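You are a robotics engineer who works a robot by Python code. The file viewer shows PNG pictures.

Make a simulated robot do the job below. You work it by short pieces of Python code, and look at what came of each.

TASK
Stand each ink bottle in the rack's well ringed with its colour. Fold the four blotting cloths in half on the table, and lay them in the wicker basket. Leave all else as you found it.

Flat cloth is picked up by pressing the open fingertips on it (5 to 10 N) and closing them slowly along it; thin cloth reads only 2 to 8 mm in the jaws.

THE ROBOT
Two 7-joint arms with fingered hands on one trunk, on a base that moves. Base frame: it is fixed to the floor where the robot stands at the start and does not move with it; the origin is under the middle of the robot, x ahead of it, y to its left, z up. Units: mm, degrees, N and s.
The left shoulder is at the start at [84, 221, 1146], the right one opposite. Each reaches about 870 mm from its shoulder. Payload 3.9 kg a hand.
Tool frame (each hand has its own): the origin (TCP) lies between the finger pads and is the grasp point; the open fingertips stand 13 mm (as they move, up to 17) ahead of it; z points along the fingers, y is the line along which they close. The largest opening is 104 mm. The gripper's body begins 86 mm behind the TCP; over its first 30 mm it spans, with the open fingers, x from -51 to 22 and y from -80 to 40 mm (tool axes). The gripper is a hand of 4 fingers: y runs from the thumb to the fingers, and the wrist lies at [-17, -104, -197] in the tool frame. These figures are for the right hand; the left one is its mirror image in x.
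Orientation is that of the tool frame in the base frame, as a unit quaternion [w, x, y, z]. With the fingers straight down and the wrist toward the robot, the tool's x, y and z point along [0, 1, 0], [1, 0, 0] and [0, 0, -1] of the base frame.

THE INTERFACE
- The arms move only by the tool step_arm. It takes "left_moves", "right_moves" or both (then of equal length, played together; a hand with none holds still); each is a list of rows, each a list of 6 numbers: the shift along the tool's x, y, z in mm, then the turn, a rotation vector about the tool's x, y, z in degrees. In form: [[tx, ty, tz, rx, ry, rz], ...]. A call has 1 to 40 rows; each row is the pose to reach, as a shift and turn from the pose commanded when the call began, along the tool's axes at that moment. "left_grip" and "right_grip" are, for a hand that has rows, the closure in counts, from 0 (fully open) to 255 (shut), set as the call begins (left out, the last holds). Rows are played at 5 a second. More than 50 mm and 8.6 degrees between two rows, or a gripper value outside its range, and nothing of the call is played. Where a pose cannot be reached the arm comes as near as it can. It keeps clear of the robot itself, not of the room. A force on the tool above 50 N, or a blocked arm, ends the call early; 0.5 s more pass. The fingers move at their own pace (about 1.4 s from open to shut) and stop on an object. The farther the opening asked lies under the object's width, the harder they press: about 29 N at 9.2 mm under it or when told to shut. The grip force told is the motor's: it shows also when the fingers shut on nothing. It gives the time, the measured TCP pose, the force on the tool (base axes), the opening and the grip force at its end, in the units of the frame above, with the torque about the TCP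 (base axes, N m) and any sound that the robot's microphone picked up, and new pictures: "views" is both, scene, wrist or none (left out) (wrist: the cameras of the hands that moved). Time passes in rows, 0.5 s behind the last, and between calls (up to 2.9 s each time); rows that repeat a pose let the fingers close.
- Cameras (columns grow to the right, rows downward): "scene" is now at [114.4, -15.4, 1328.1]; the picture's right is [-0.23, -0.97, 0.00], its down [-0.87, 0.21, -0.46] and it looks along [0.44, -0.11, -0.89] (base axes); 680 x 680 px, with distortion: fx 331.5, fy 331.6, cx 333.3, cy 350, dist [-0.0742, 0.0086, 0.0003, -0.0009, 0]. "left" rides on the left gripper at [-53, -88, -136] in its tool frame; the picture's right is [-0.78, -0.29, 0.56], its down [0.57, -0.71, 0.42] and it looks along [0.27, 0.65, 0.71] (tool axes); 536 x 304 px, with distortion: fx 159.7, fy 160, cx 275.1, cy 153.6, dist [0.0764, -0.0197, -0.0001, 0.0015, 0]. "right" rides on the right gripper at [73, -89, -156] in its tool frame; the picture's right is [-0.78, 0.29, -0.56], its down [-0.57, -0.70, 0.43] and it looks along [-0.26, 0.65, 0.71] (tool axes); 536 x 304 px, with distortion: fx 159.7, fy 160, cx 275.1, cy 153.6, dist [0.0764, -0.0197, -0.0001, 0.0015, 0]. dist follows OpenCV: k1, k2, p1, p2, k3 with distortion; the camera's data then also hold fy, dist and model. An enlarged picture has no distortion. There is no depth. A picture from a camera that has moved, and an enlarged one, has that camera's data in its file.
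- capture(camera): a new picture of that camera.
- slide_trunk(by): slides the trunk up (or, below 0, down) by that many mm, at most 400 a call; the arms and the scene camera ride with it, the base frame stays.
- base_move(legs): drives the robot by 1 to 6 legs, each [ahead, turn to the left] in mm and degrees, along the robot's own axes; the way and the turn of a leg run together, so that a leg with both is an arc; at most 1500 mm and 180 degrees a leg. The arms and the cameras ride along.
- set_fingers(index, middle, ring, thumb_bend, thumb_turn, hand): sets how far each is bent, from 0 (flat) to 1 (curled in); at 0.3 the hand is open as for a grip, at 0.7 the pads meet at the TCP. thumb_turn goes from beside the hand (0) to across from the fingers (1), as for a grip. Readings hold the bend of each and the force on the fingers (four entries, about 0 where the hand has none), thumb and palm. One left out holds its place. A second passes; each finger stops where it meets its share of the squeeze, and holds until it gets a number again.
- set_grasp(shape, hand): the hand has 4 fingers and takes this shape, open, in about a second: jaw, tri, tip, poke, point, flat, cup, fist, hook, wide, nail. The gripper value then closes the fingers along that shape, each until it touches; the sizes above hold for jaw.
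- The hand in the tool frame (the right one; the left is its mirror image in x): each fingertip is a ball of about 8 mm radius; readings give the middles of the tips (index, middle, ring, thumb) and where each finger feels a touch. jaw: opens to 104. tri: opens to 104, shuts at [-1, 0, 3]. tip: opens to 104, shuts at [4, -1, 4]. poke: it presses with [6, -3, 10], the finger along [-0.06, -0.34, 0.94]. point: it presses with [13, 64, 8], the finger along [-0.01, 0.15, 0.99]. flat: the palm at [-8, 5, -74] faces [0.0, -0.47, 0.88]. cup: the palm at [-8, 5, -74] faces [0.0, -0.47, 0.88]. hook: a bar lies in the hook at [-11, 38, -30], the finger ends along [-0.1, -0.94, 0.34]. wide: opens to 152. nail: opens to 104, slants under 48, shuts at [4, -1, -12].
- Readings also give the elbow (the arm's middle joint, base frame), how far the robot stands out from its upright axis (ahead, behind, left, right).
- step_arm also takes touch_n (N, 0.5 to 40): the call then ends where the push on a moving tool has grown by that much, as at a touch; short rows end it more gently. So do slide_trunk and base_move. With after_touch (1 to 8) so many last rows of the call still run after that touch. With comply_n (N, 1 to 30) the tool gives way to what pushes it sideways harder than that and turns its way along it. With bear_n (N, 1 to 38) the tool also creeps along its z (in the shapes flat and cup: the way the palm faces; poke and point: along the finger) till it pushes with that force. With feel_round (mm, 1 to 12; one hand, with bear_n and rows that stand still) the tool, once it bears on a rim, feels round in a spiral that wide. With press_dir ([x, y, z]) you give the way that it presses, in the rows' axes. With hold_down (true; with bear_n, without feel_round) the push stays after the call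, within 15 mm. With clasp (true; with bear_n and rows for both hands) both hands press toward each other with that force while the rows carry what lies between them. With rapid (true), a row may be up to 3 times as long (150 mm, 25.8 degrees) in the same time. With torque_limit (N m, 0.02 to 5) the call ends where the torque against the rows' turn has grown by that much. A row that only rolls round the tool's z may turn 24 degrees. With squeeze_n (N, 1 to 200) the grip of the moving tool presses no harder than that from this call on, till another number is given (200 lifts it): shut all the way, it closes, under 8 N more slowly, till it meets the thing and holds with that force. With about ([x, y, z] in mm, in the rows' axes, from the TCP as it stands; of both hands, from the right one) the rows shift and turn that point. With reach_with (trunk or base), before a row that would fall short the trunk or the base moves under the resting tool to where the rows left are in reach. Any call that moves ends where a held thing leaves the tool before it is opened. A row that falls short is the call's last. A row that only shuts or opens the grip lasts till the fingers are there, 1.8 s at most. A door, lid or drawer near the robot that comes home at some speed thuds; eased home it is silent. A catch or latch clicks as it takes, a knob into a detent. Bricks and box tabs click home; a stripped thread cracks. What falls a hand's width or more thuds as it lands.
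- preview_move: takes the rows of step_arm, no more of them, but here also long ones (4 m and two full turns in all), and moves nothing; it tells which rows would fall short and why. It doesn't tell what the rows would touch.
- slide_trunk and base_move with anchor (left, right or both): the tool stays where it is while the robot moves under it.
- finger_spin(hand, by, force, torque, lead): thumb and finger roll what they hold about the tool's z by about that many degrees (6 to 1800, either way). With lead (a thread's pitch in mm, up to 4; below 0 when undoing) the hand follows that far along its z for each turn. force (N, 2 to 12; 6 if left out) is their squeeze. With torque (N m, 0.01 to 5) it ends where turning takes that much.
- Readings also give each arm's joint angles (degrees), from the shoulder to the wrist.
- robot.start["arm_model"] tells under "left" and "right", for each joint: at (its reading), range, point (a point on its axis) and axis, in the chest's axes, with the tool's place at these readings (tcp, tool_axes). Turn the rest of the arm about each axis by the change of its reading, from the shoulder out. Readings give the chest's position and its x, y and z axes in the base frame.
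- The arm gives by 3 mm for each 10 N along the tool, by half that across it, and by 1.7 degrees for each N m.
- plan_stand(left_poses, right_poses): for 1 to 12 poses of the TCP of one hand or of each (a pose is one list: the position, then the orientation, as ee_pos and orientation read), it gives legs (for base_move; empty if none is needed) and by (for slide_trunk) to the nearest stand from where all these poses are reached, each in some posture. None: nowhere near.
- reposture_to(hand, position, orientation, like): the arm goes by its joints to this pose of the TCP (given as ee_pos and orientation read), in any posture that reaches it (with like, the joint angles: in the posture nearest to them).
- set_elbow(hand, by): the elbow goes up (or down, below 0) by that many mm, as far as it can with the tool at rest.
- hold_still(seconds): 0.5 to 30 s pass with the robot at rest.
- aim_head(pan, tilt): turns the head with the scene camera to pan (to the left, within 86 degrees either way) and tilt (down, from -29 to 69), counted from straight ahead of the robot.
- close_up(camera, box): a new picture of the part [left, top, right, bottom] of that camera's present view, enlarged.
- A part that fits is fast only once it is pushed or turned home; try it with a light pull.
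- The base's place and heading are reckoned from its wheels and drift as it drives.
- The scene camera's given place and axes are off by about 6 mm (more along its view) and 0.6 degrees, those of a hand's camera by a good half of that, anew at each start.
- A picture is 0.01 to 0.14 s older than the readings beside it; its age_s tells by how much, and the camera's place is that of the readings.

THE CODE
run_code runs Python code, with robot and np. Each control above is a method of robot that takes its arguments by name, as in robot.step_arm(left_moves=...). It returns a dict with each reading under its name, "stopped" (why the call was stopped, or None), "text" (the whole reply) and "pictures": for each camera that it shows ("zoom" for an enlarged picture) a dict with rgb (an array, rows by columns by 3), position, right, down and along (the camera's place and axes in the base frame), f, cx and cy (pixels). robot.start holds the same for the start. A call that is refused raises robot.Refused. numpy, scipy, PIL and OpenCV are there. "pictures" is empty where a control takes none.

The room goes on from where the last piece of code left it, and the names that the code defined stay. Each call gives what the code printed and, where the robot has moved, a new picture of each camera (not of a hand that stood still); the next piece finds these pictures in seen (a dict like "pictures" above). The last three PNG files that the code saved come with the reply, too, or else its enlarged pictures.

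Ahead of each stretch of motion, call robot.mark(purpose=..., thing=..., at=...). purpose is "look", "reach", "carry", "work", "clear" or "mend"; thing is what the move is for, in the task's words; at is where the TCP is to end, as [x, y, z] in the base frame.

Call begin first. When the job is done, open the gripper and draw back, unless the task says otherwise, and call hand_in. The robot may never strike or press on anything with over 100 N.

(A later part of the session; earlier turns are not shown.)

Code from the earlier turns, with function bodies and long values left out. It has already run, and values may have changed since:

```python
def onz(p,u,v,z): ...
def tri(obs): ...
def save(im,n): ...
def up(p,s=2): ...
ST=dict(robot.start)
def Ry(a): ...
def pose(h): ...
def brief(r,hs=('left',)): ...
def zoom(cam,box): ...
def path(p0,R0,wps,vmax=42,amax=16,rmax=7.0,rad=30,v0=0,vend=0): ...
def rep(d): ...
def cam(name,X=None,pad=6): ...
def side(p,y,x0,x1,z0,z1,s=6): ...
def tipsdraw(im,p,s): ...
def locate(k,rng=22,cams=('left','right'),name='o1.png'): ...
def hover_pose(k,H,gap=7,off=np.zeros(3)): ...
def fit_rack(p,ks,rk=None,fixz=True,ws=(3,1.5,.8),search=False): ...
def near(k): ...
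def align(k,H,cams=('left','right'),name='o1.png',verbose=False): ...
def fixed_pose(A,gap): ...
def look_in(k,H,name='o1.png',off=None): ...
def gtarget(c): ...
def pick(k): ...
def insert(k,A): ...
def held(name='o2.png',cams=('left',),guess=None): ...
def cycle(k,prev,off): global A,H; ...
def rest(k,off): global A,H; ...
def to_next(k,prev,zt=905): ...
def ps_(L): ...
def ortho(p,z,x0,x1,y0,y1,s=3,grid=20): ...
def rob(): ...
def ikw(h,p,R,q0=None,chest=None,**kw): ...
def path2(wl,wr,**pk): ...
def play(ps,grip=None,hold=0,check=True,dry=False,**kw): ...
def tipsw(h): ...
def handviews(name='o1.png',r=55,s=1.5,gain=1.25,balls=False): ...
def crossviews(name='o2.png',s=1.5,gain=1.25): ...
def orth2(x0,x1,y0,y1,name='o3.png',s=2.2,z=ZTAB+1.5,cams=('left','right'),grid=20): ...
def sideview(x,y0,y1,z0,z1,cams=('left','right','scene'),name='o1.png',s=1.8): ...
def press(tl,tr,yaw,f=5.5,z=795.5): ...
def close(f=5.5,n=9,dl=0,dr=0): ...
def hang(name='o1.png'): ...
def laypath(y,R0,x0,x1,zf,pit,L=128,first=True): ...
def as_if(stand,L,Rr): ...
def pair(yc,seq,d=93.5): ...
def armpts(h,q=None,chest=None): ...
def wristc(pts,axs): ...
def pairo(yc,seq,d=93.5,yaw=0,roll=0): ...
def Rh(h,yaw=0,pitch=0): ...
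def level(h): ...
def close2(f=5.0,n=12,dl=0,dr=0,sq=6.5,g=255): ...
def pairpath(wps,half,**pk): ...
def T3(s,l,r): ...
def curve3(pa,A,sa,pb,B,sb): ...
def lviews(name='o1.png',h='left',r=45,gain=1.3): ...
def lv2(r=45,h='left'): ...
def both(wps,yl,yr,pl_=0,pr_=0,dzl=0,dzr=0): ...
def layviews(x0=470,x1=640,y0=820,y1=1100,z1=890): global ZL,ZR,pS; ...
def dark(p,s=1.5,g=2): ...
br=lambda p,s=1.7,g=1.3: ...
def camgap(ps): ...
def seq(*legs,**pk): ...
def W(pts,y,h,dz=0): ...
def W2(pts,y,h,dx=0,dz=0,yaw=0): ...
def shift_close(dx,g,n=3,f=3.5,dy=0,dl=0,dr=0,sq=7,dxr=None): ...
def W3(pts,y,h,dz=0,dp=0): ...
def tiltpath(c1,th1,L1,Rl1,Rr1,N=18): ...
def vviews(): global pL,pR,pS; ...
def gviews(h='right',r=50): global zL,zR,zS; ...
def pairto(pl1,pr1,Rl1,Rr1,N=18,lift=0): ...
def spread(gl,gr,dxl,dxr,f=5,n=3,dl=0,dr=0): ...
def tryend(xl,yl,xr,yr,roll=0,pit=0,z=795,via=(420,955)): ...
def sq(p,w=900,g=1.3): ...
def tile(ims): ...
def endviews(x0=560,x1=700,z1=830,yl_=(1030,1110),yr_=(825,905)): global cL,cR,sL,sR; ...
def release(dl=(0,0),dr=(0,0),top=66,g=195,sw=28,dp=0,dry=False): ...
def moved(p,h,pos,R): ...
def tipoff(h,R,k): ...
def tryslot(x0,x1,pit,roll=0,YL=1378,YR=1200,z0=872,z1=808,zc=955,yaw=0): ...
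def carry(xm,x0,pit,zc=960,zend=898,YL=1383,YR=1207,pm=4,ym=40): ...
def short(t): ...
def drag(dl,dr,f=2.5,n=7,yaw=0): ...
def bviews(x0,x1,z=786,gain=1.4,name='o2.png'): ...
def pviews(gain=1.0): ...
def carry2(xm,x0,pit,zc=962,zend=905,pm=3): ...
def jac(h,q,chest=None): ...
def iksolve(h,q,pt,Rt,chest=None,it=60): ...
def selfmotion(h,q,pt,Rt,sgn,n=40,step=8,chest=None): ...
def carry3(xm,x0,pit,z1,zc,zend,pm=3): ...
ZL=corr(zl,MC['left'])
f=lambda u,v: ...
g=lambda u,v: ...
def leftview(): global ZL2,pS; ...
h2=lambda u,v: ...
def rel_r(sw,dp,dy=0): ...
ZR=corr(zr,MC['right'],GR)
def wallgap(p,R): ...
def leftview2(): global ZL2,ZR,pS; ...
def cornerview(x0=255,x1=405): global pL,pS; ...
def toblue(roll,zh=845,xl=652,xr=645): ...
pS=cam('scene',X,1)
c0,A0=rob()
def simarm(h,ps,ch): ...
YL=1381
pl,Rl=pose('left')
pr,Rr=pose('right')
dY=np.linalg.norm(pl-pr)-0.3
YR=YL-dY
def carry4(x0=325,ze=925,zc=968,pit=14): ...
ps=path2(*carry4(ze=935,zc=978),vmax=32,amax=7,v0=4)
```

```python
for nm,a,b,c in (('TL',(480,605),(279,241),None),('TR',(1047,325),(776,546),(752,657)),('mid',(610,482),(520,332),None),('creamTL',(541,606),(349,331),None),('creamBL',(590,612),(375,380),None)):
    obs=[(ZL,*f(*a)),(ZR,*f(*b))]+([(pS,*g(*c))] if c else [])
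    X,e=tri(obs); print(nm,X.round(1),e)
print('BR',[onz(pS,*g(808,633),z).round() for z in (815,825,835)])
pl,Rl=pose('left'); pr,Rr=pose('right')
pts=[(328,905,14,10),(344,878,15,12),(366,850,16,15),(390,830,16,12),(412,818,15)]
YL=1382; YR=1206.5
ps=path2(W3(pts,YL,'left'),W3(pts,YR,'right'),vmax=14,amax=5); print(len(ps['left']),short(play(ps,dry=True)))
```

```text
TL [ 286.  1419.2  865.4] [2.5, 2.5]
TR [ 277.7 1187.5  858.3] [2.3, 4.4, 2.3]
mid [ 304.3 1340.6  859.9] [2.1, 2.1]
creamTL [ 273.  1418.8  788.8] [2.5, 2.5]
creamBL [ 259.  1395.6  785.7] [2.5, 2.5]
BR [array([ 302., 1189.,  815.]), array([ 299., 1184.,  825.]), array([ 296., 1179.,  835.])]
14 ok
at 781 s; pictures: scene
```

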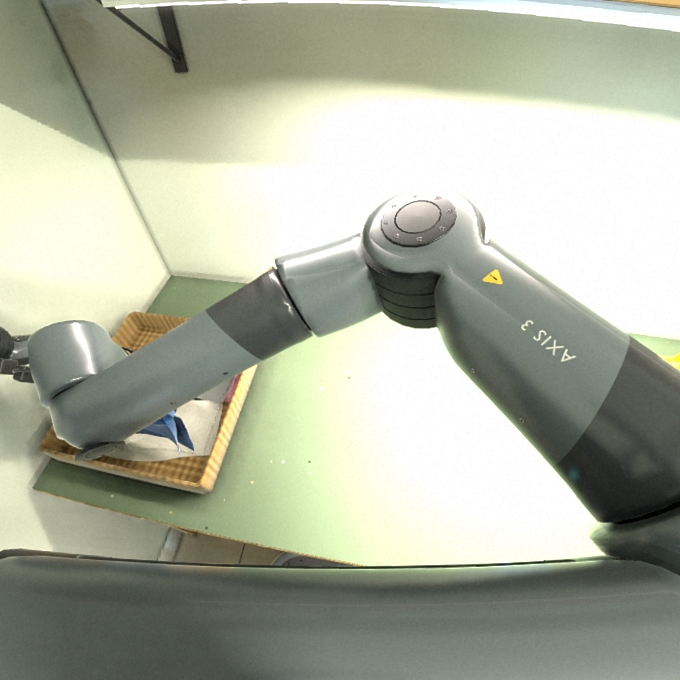

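```python
pts=[(327,900,14,12),(339,872,15,12),(359,847,16,12),(380,828,16,10),(397,815,15)]
ps=path2(W3(pts,YL,'left'),W3(pts,YR,'right'),vmax=15,amax=5); print(len(ps['left']))
robot.mark(purpose='carry',thing='blue blotting cloth',at=[397,1382,815])
r=brief(play(ps),('left','right'))
layviews(250,450,1140,1450,850)
```

```text
13
t=783.8 stopped=None
 left: pos [396.5, 1382.6, 815.2] q [-0.087, 0.7, 0.701, -0.103] F [-0.2, -0.6, 0.3] M [0.03, -0.01, 0.01] w 6.9 gf 20.0
   tips [[-7.9, 9.9, 3.4], [11.3, 8.5, 2.3], [30.0, -3.9, -64.1], [0.8, -4.9, 0.0]] ff [0.0, 0.1, 0.1, 0.0, 0.0, 0.0] j [55.3, 96.1, -97.1, 110.6, 71.2, -24.8, 29.7]
 right: pos [396.3, 1206.2, 815.5] q [-0.105, 0.702, 0.699, -0.088] F [0.5, 0.1, -0.1] M [0.06, 0.07, 0.03] w 1.7 gf 20.0
   tips [[8.1, 10.0, 4.5], [-11.4, 8.1, 3.0], [-30.3, -5.2, -64.8], [0.7, -6.5, 2.2]] ff [0.0, 0.1, 0.1, 0.1, 0.0, 0.0] j [82.2, -10.0, -98.9, 68.0, 61.6, -71.8, 115.0]
  left joints allow a turn about the tool's z of: [0.0, -30.0]
  right joints allow a turn about the tool's z of: [0.0, -70.0]
at 784 s; pictures: scene, right, left, o3.png, o1.png, o2.png
```

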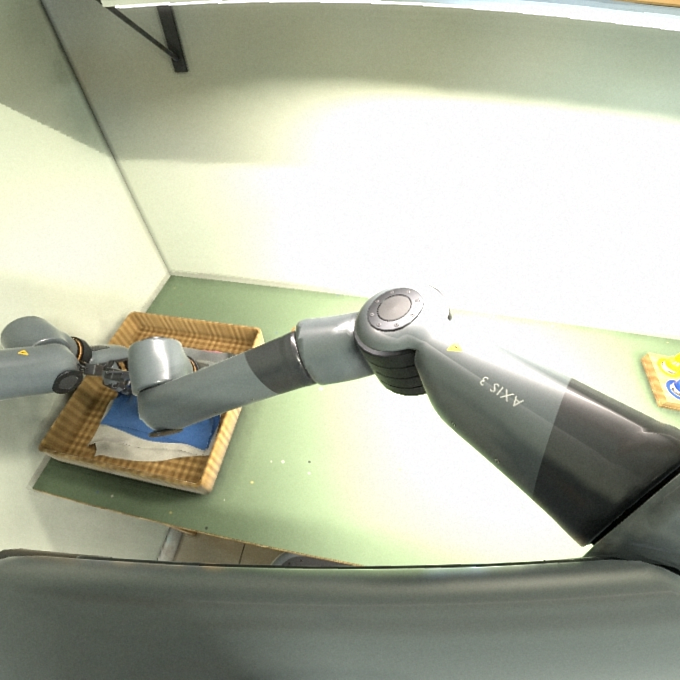

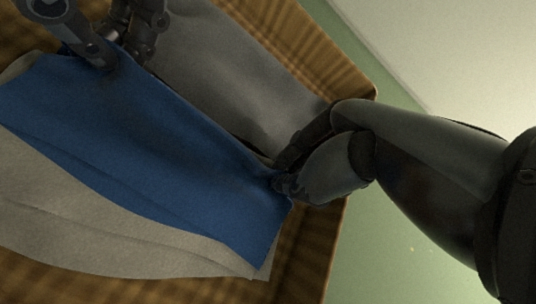

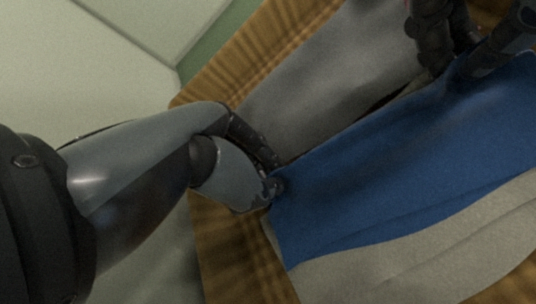

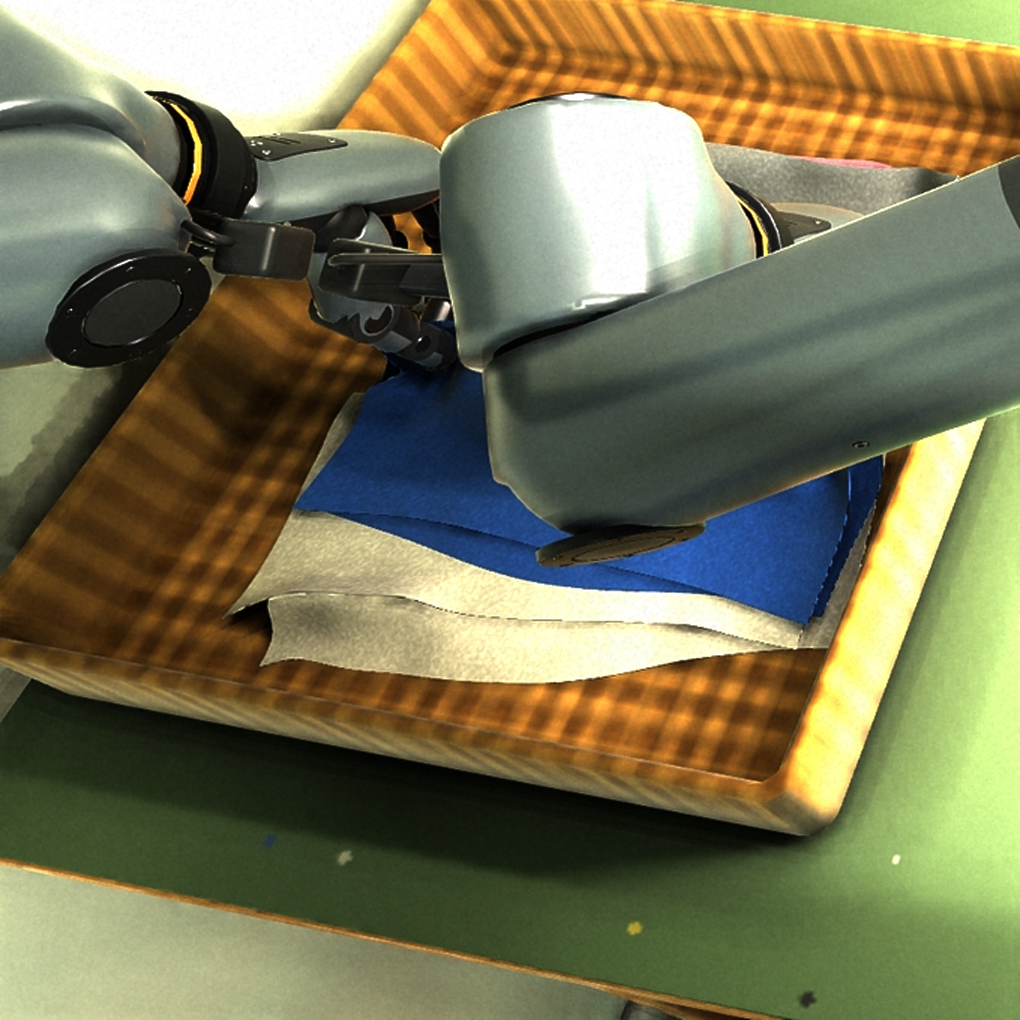

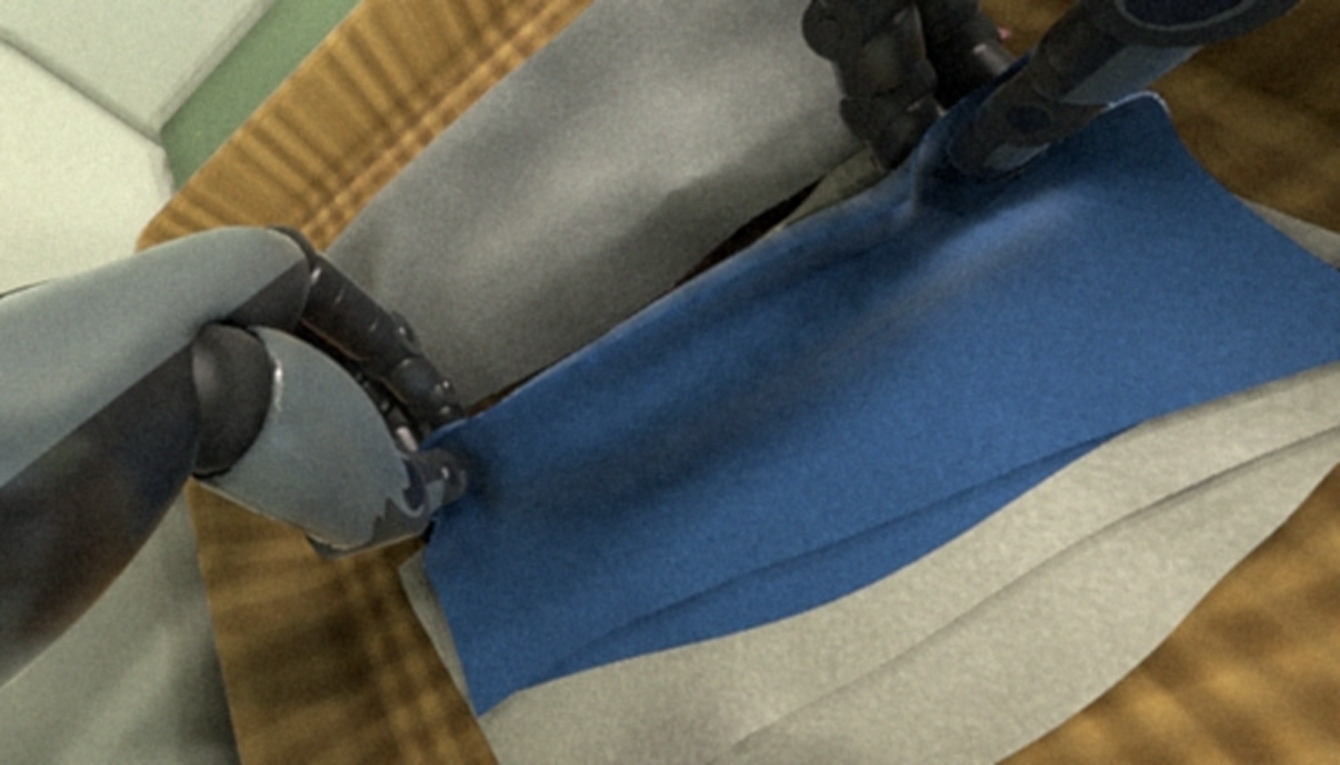

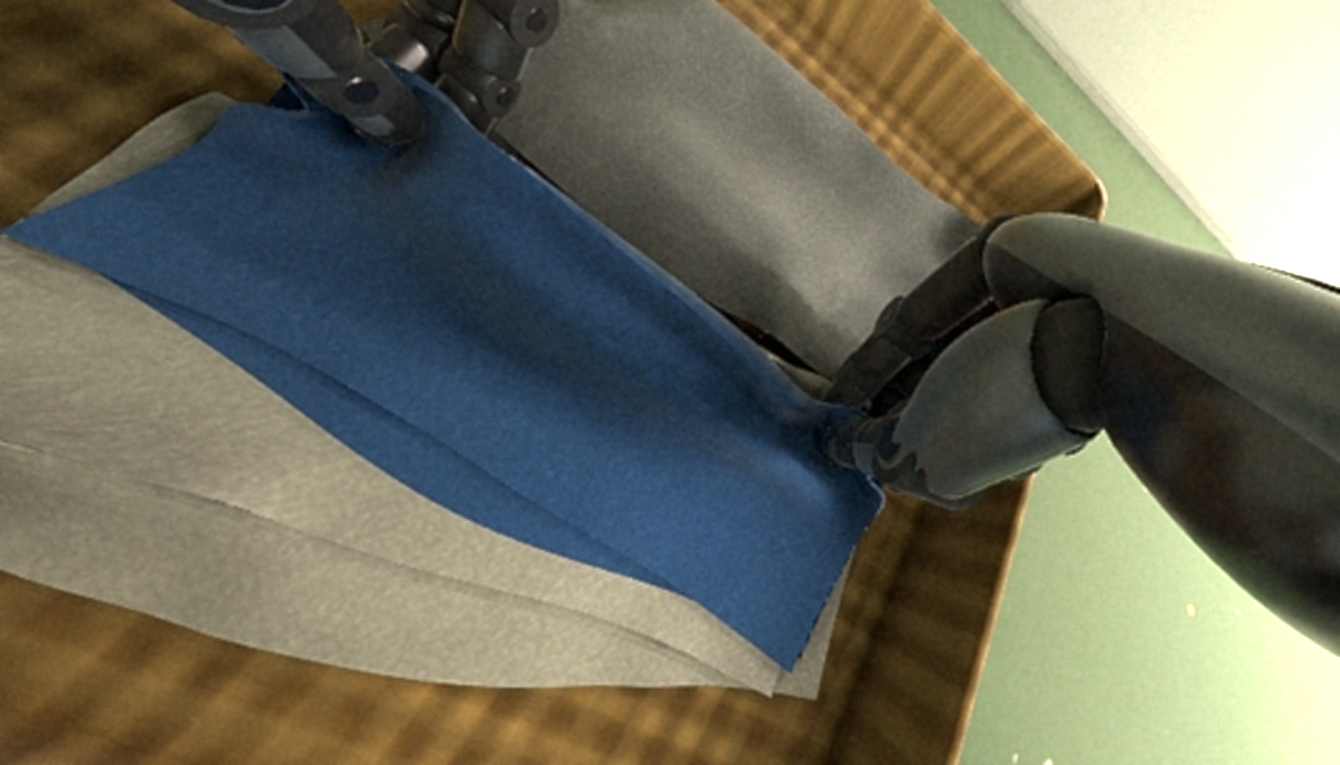

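```python
pl,Rl=pose('left'); pr,Rr=pose('right')
rows=[(2,1),(8,2),(15,4),(22,6),(29,9),(34,16),(34,30),(30,48),(26,66),(24,78)]
ps={h:[(p+np.array([a,0,b]),Ry(-12*min(1,(i+1)/4))@R) for i,(a,b) in enumerate(rows)] for h,p,R in (('left',pl,Rl),('right',pr,Rr))}
print(short(play(ps,dry=True)))
robot.mark(purpose='clear',thing='blue blotting cloth',at=list(ps['left'][-1][0]))
r=brief(play(ps,grip=195,squeeze_n=20),('left','right'))
layviews(250,470,1140,1450,850)
```

```text
ok
t=786.2 stopped=None
 left: pos [420.5, 1382.0, 893.4] q [-0.014, 0.706, 0.707, -0.029] F [-0.1, 0.2, -0.1] M [-0.03, -0.03, -0.01] w 23.1 gf 0.1
   tips [[-8.8, 20.7, 4.4], [10.5, 20.5, 4.8], [29.2, -6.8, -53.7], [0.2, -21.9, 2.4]] ff [0.1, 0.0, 0.1, 0.1, 0.0, 0.1] j [55.4, 107.2, -92.4, 119.4, 65.0, -18.3, 35.1]
 right: pos [421.0, 1205.4, 893.3] q [-0.03, 0.708, 0.705, -0.012] F [0.4, -0.5, -0.1] M [0.07, 0.05, 0.04] w 24.7 gf 0.1
   tips [[8.9, 20.7, 4.9], [-11.2, 20.5, 3.7], [-29.5, -7.1, -53.2], [-0.3, -20.7, 3.5]] ff [0.0, 0.0, 0.0, 0.1, 0.0, 0.1] j [89.6, -5.4, -95.5, 78.2, 55.4, -81.7, 120.8]
  left joints allow a turn about the tool's z of: [0.0, 0.0]
  right joints allow a turn about the tool's z of: [10.0, -80.0]
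at 786 s; pictures: scene, right, left, o3.png, o1.png, o2.png
```

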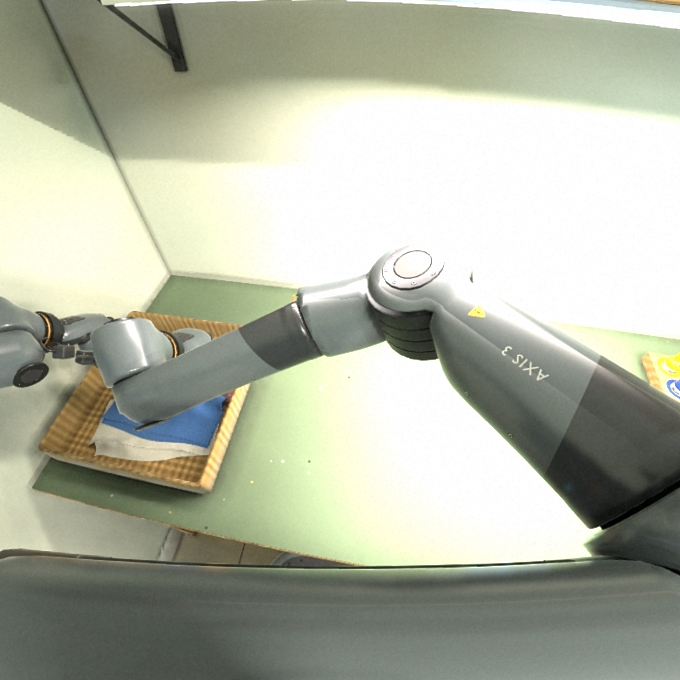

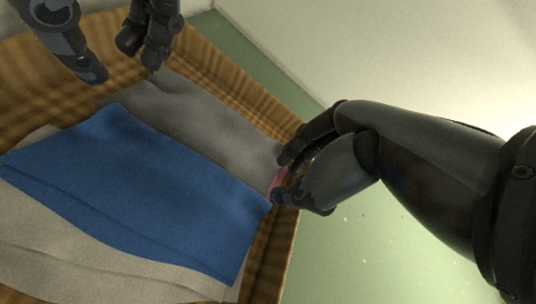

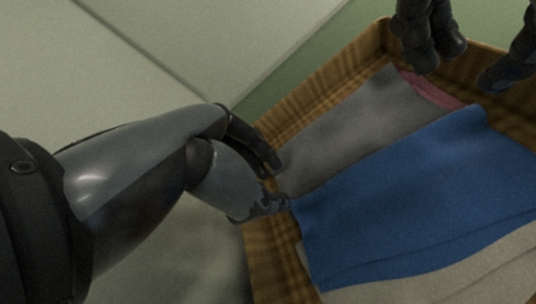

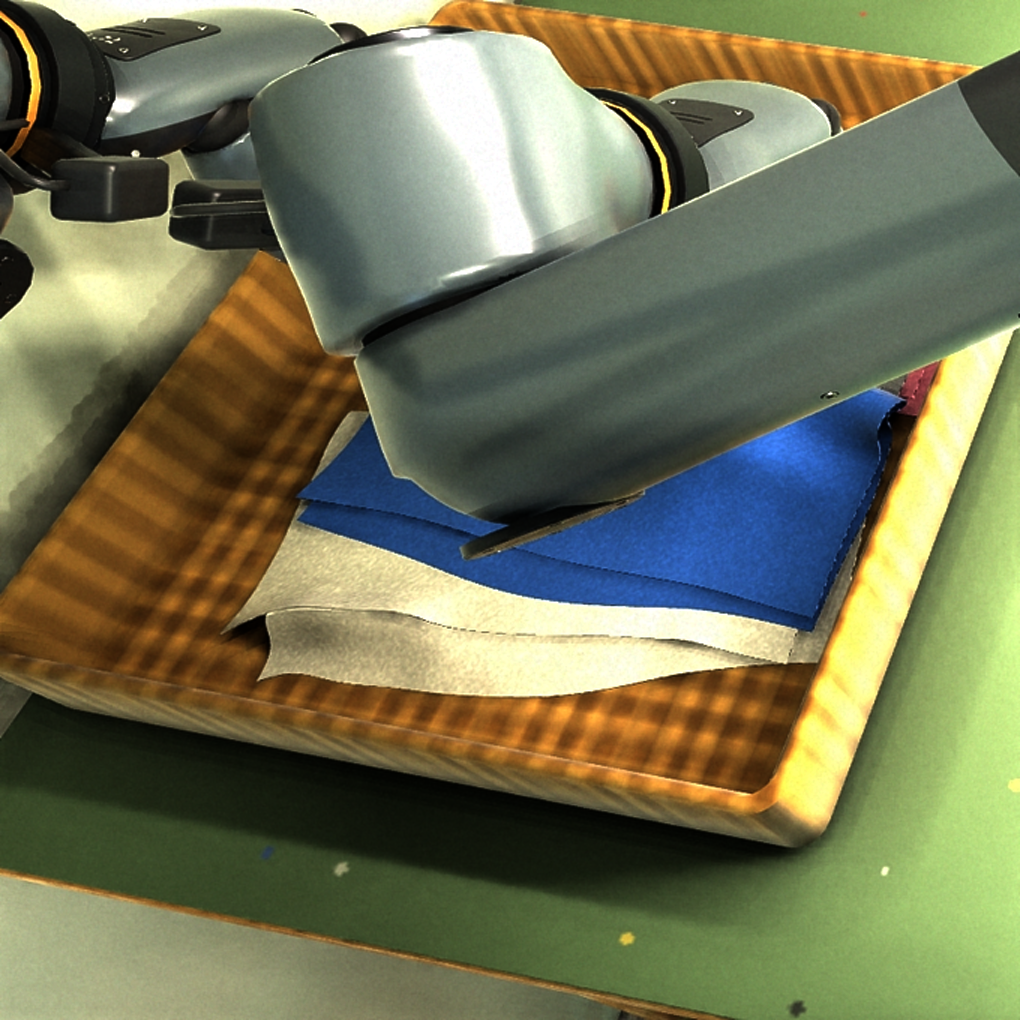

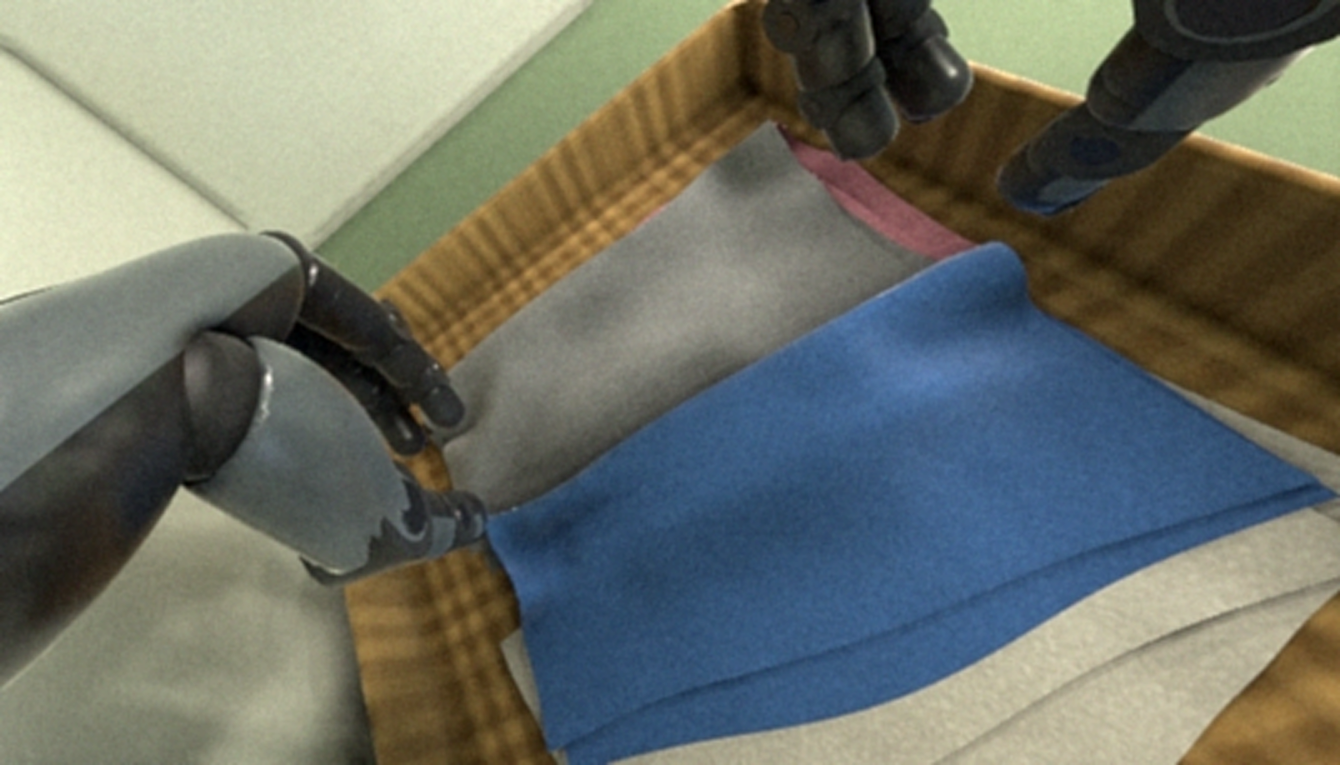

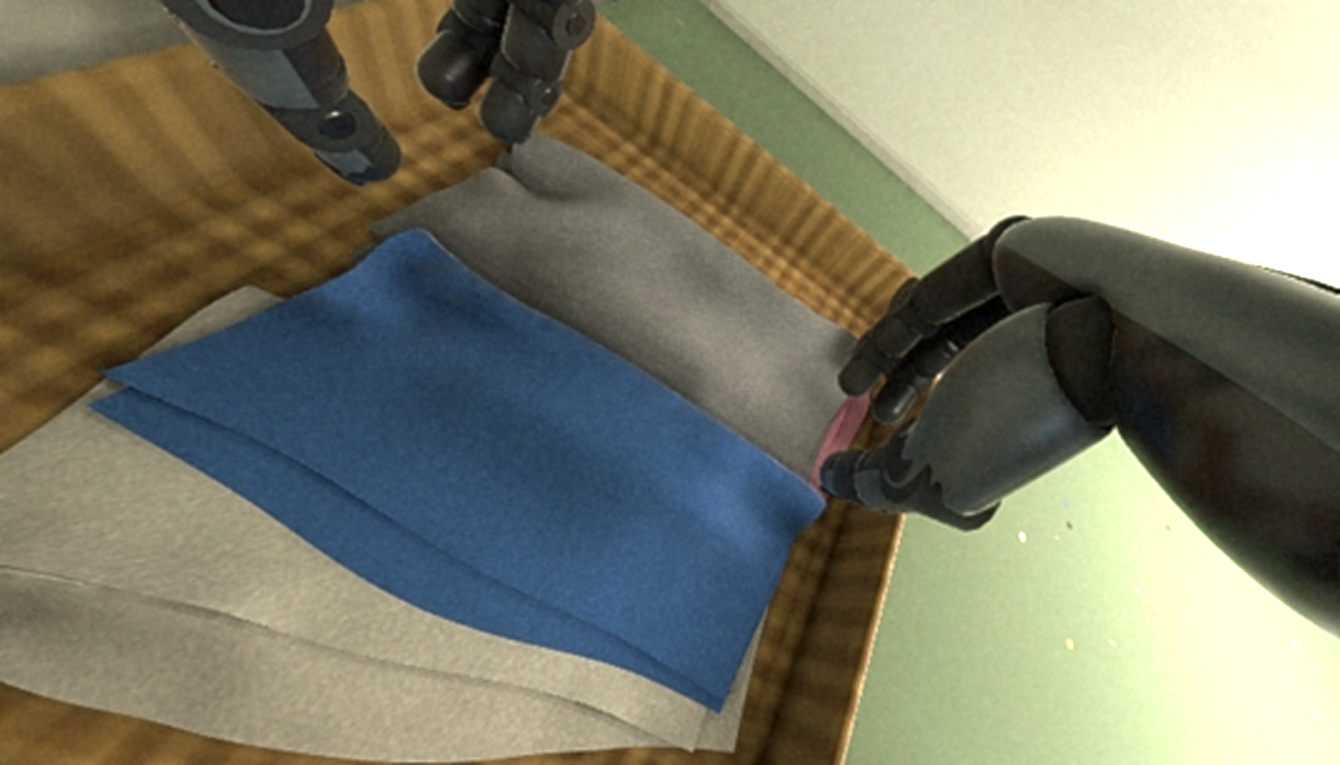

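```python
pl,Rl=pose('left'); pr,Rr=pose('right')
for L1,R1 in (((400,1370,1010),(480,720,960)),((430,1370,1000),(500,760,960))):
    wl=[(pl+[0,-3,50],Rh('left',0,0),20),(L1,Rh('left',0,-10))]
    wr=[(pr+[5,-20,55],Rh('right',0,0),30),((480,950,965),Rh('right',0,-5),60),(R1,Rh('right',0,-10))]
    ps=path2(wl,wr,vmax=44,amax=12)
    t=short(play(ps,dry=True)); print(len(ps['left']),camgap(ps),min(wallgap(*x) for x in ps['left']),t)
    if t=='ok': break
robot.mark(purpose='clear',thing='blotting cloths in the basket',at=list(L1))
r=brief(play(ps,grip=0,squeeze_n=200),('left','right')); print(ST['left_elbow'],ST['right_elbow'])
X=np.array([(x,y,z) for x in (225,600) for y in (1130,1480) for z in (785,835)],float)
pS=cam('scene',X,1); save(up(pS,1.5),'o3.png')
pL=cam('left')
im=np.hstack([ortho(p,795,230,600,1130,1480,2.2,20) for p in (pL,pS)]); im[:,:770]=np.clip(im[:,:770]*1.4,0,255); save(im,'o2.png')
```

```text
16 64 43.970974106632866 ok
t=791.2 stopped=None
 left: pos [399.4, 1370.1, 1009.7] q [0.066, 0.708, 0.702, 0.053] F [-0.2, 0.3, 0.0] M [-0.02, -0.01, -0.04] w 96.5 gf 0.1
   tips [[-11.9, 56.9, 2.8], [11.0, 58.7, 4.6], [29.2, -6.8, -53.7], [0.1, -60.3, 0.6]] ff [0.1, 0.1, 0.1, 0.0, 0.0, 0.0] j [64.7, 128.4, -94.4, 135.3, 68.7, -12.1, 30.7]
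 right: pos [478.2, 719.5, 959.2] q [0.049, 0.703, 0.706, 0.07] F [0.5, -0.4, 0.0] M [0.04, 0.05, 0.05] w 100.8 gf 0.0
   tips [[12.4, 58.9, 2.6], [-10.4, 59.5, 2.8], [-29.5, -7.1, -53.2], [-0.1, -59.8, 0.6]] ff [0.0, 0.1, 0.0, 0.0, 0.0, 0.1] j [-17.8, -6.2, -16.2, 144.0, -18.7, -82.1, 9.2]
  left joints allow a turn about the tool's z of: [0.0, 0.0]
  right joints allow a turn about the tool's z of: [0.0, 0.0]
[-46.9, 1350.0, 1346.0] [57.0, 698.1, 941.0]
at 792 s; pictures: scene, right, left, o3.png, o2.png
```

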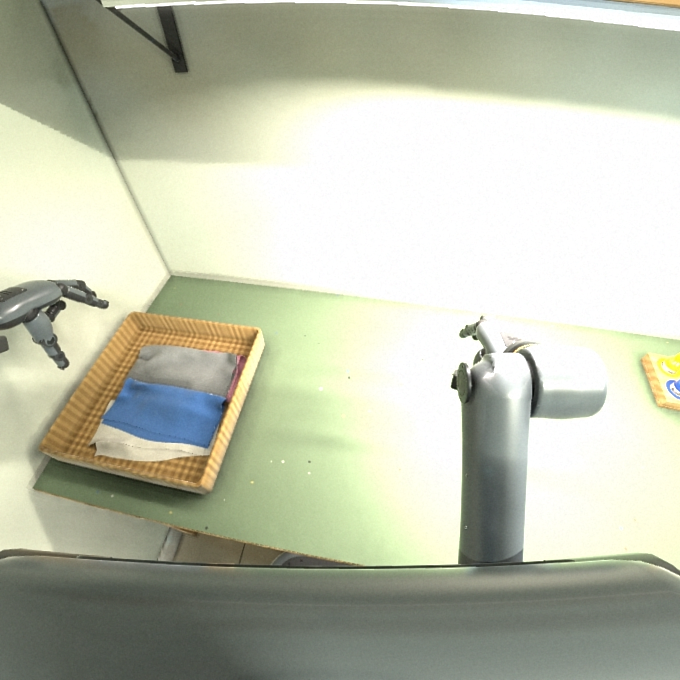

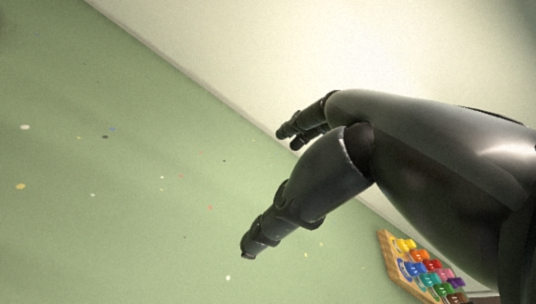

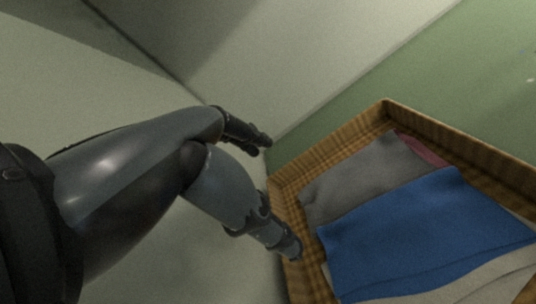

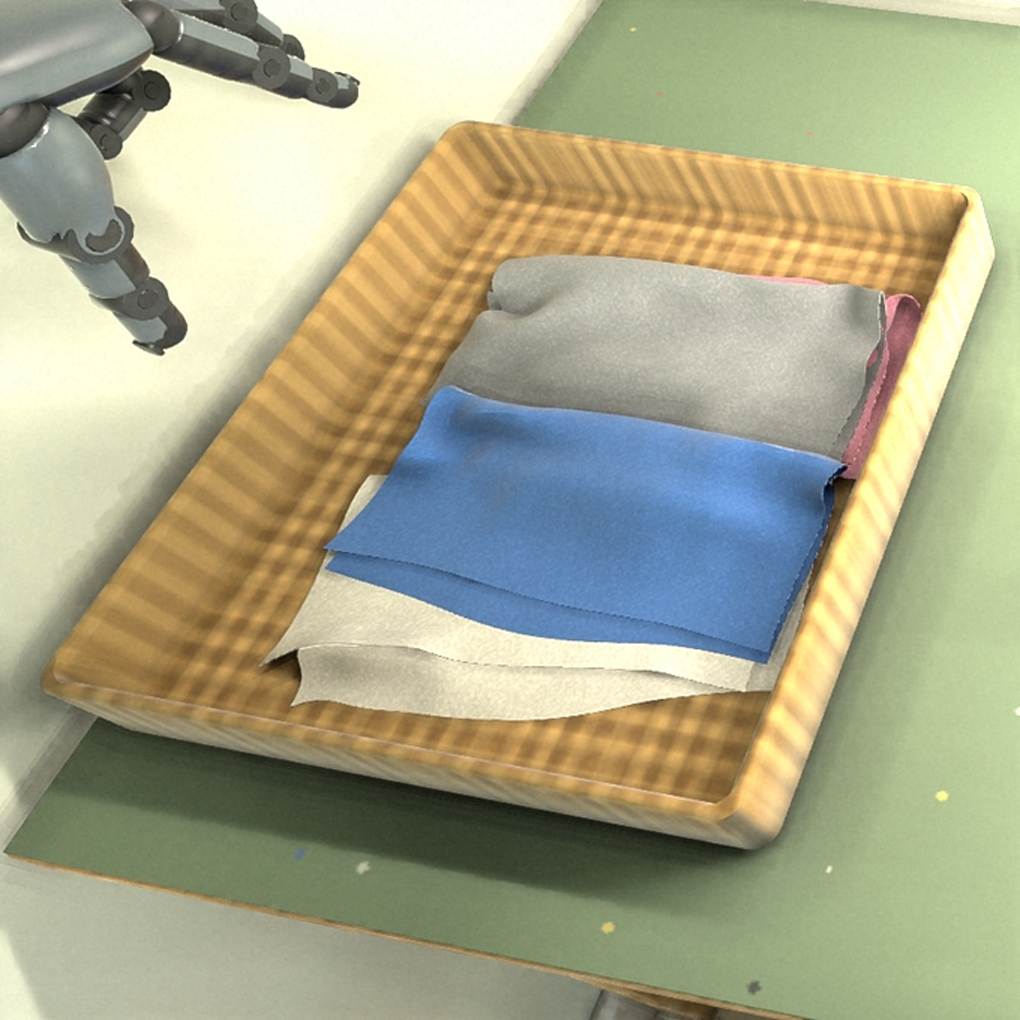

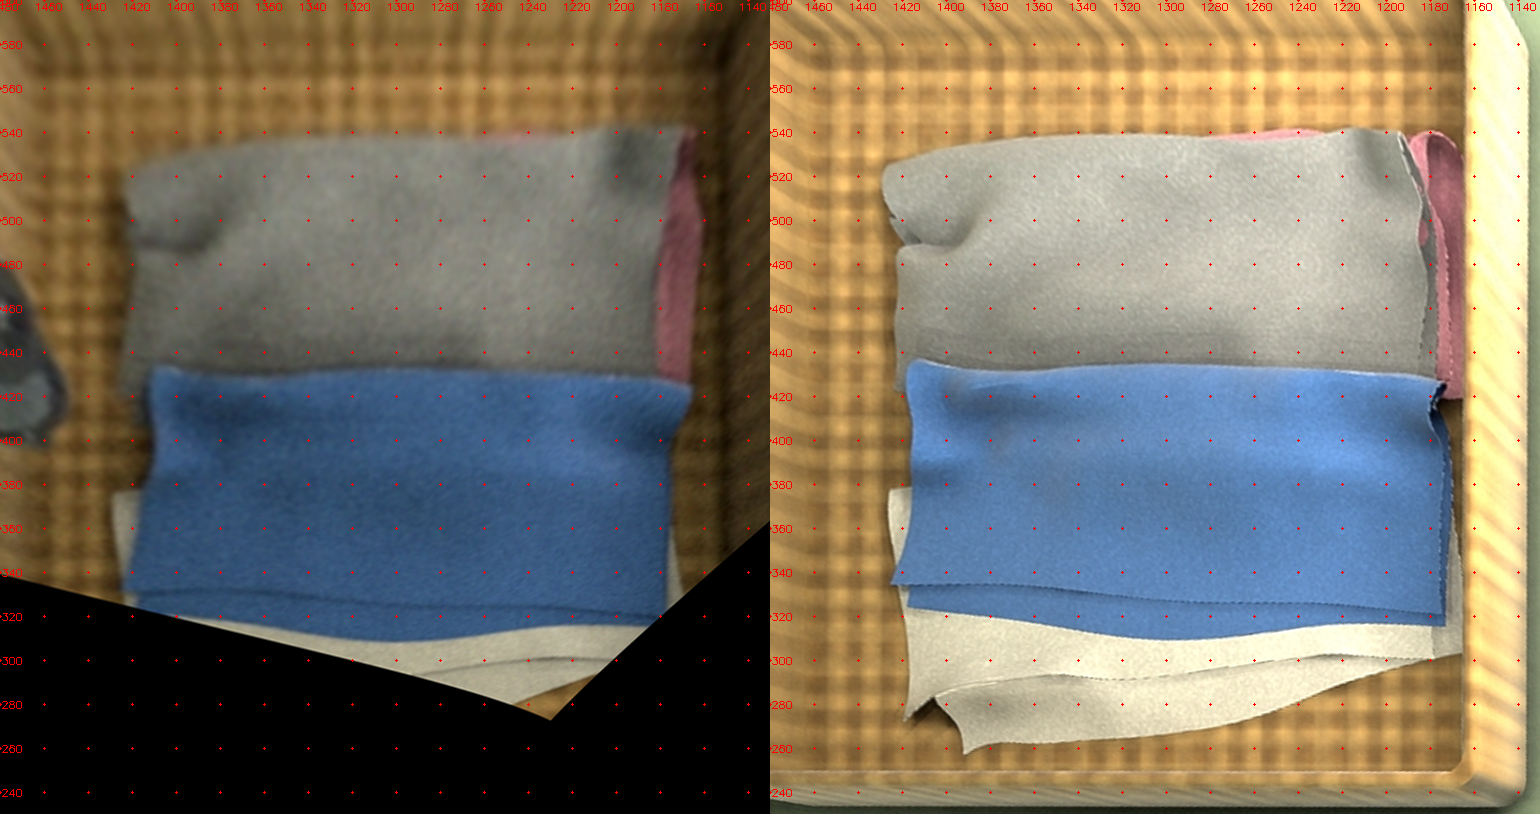

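```python
z1=zoom('right',[365,215,485,304]); save(np.clip(up(z1,2)*1.1,0,255).astype(np.uint8),'o1.png')
z2=zoom('scene',[600,330,680,430]); save(up(z2,1),'o2.png')
print(ST['left_ft_force'],ST['right_ft_force'])
```

```text
[-0.2, 0.3, 0.0] [0.5, -0.4, 0.0]
at 795 s; pictures: o1.png, o2.png
```

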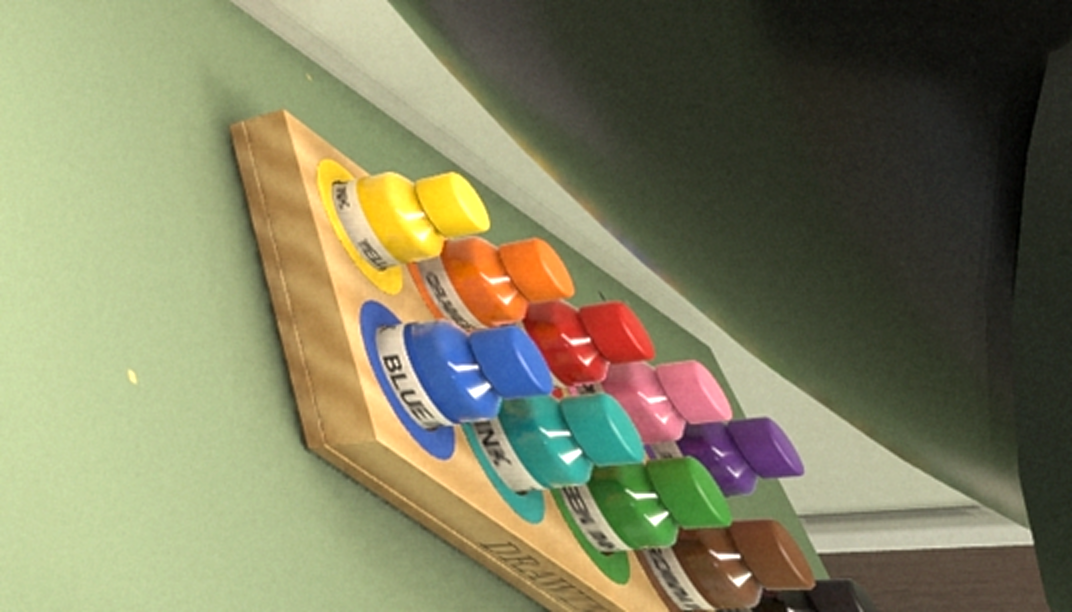

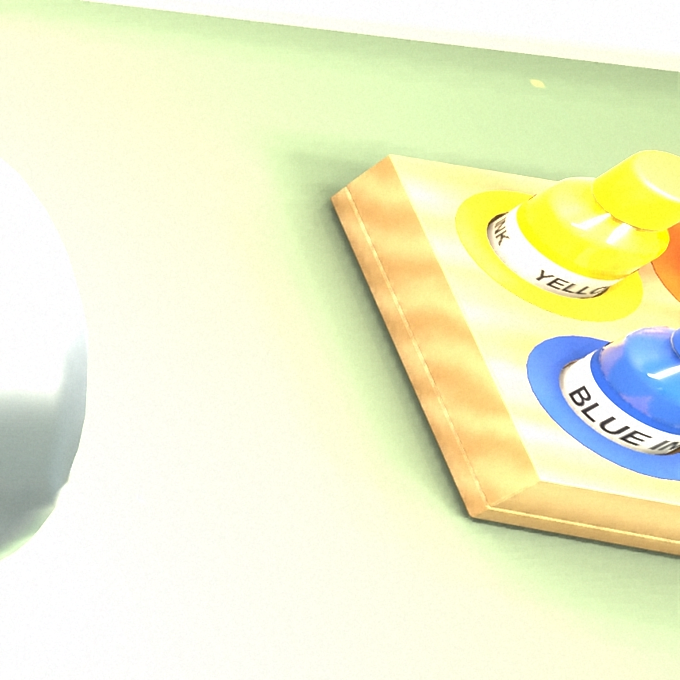

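Request:
hand_in()

```text
Handed in.
```

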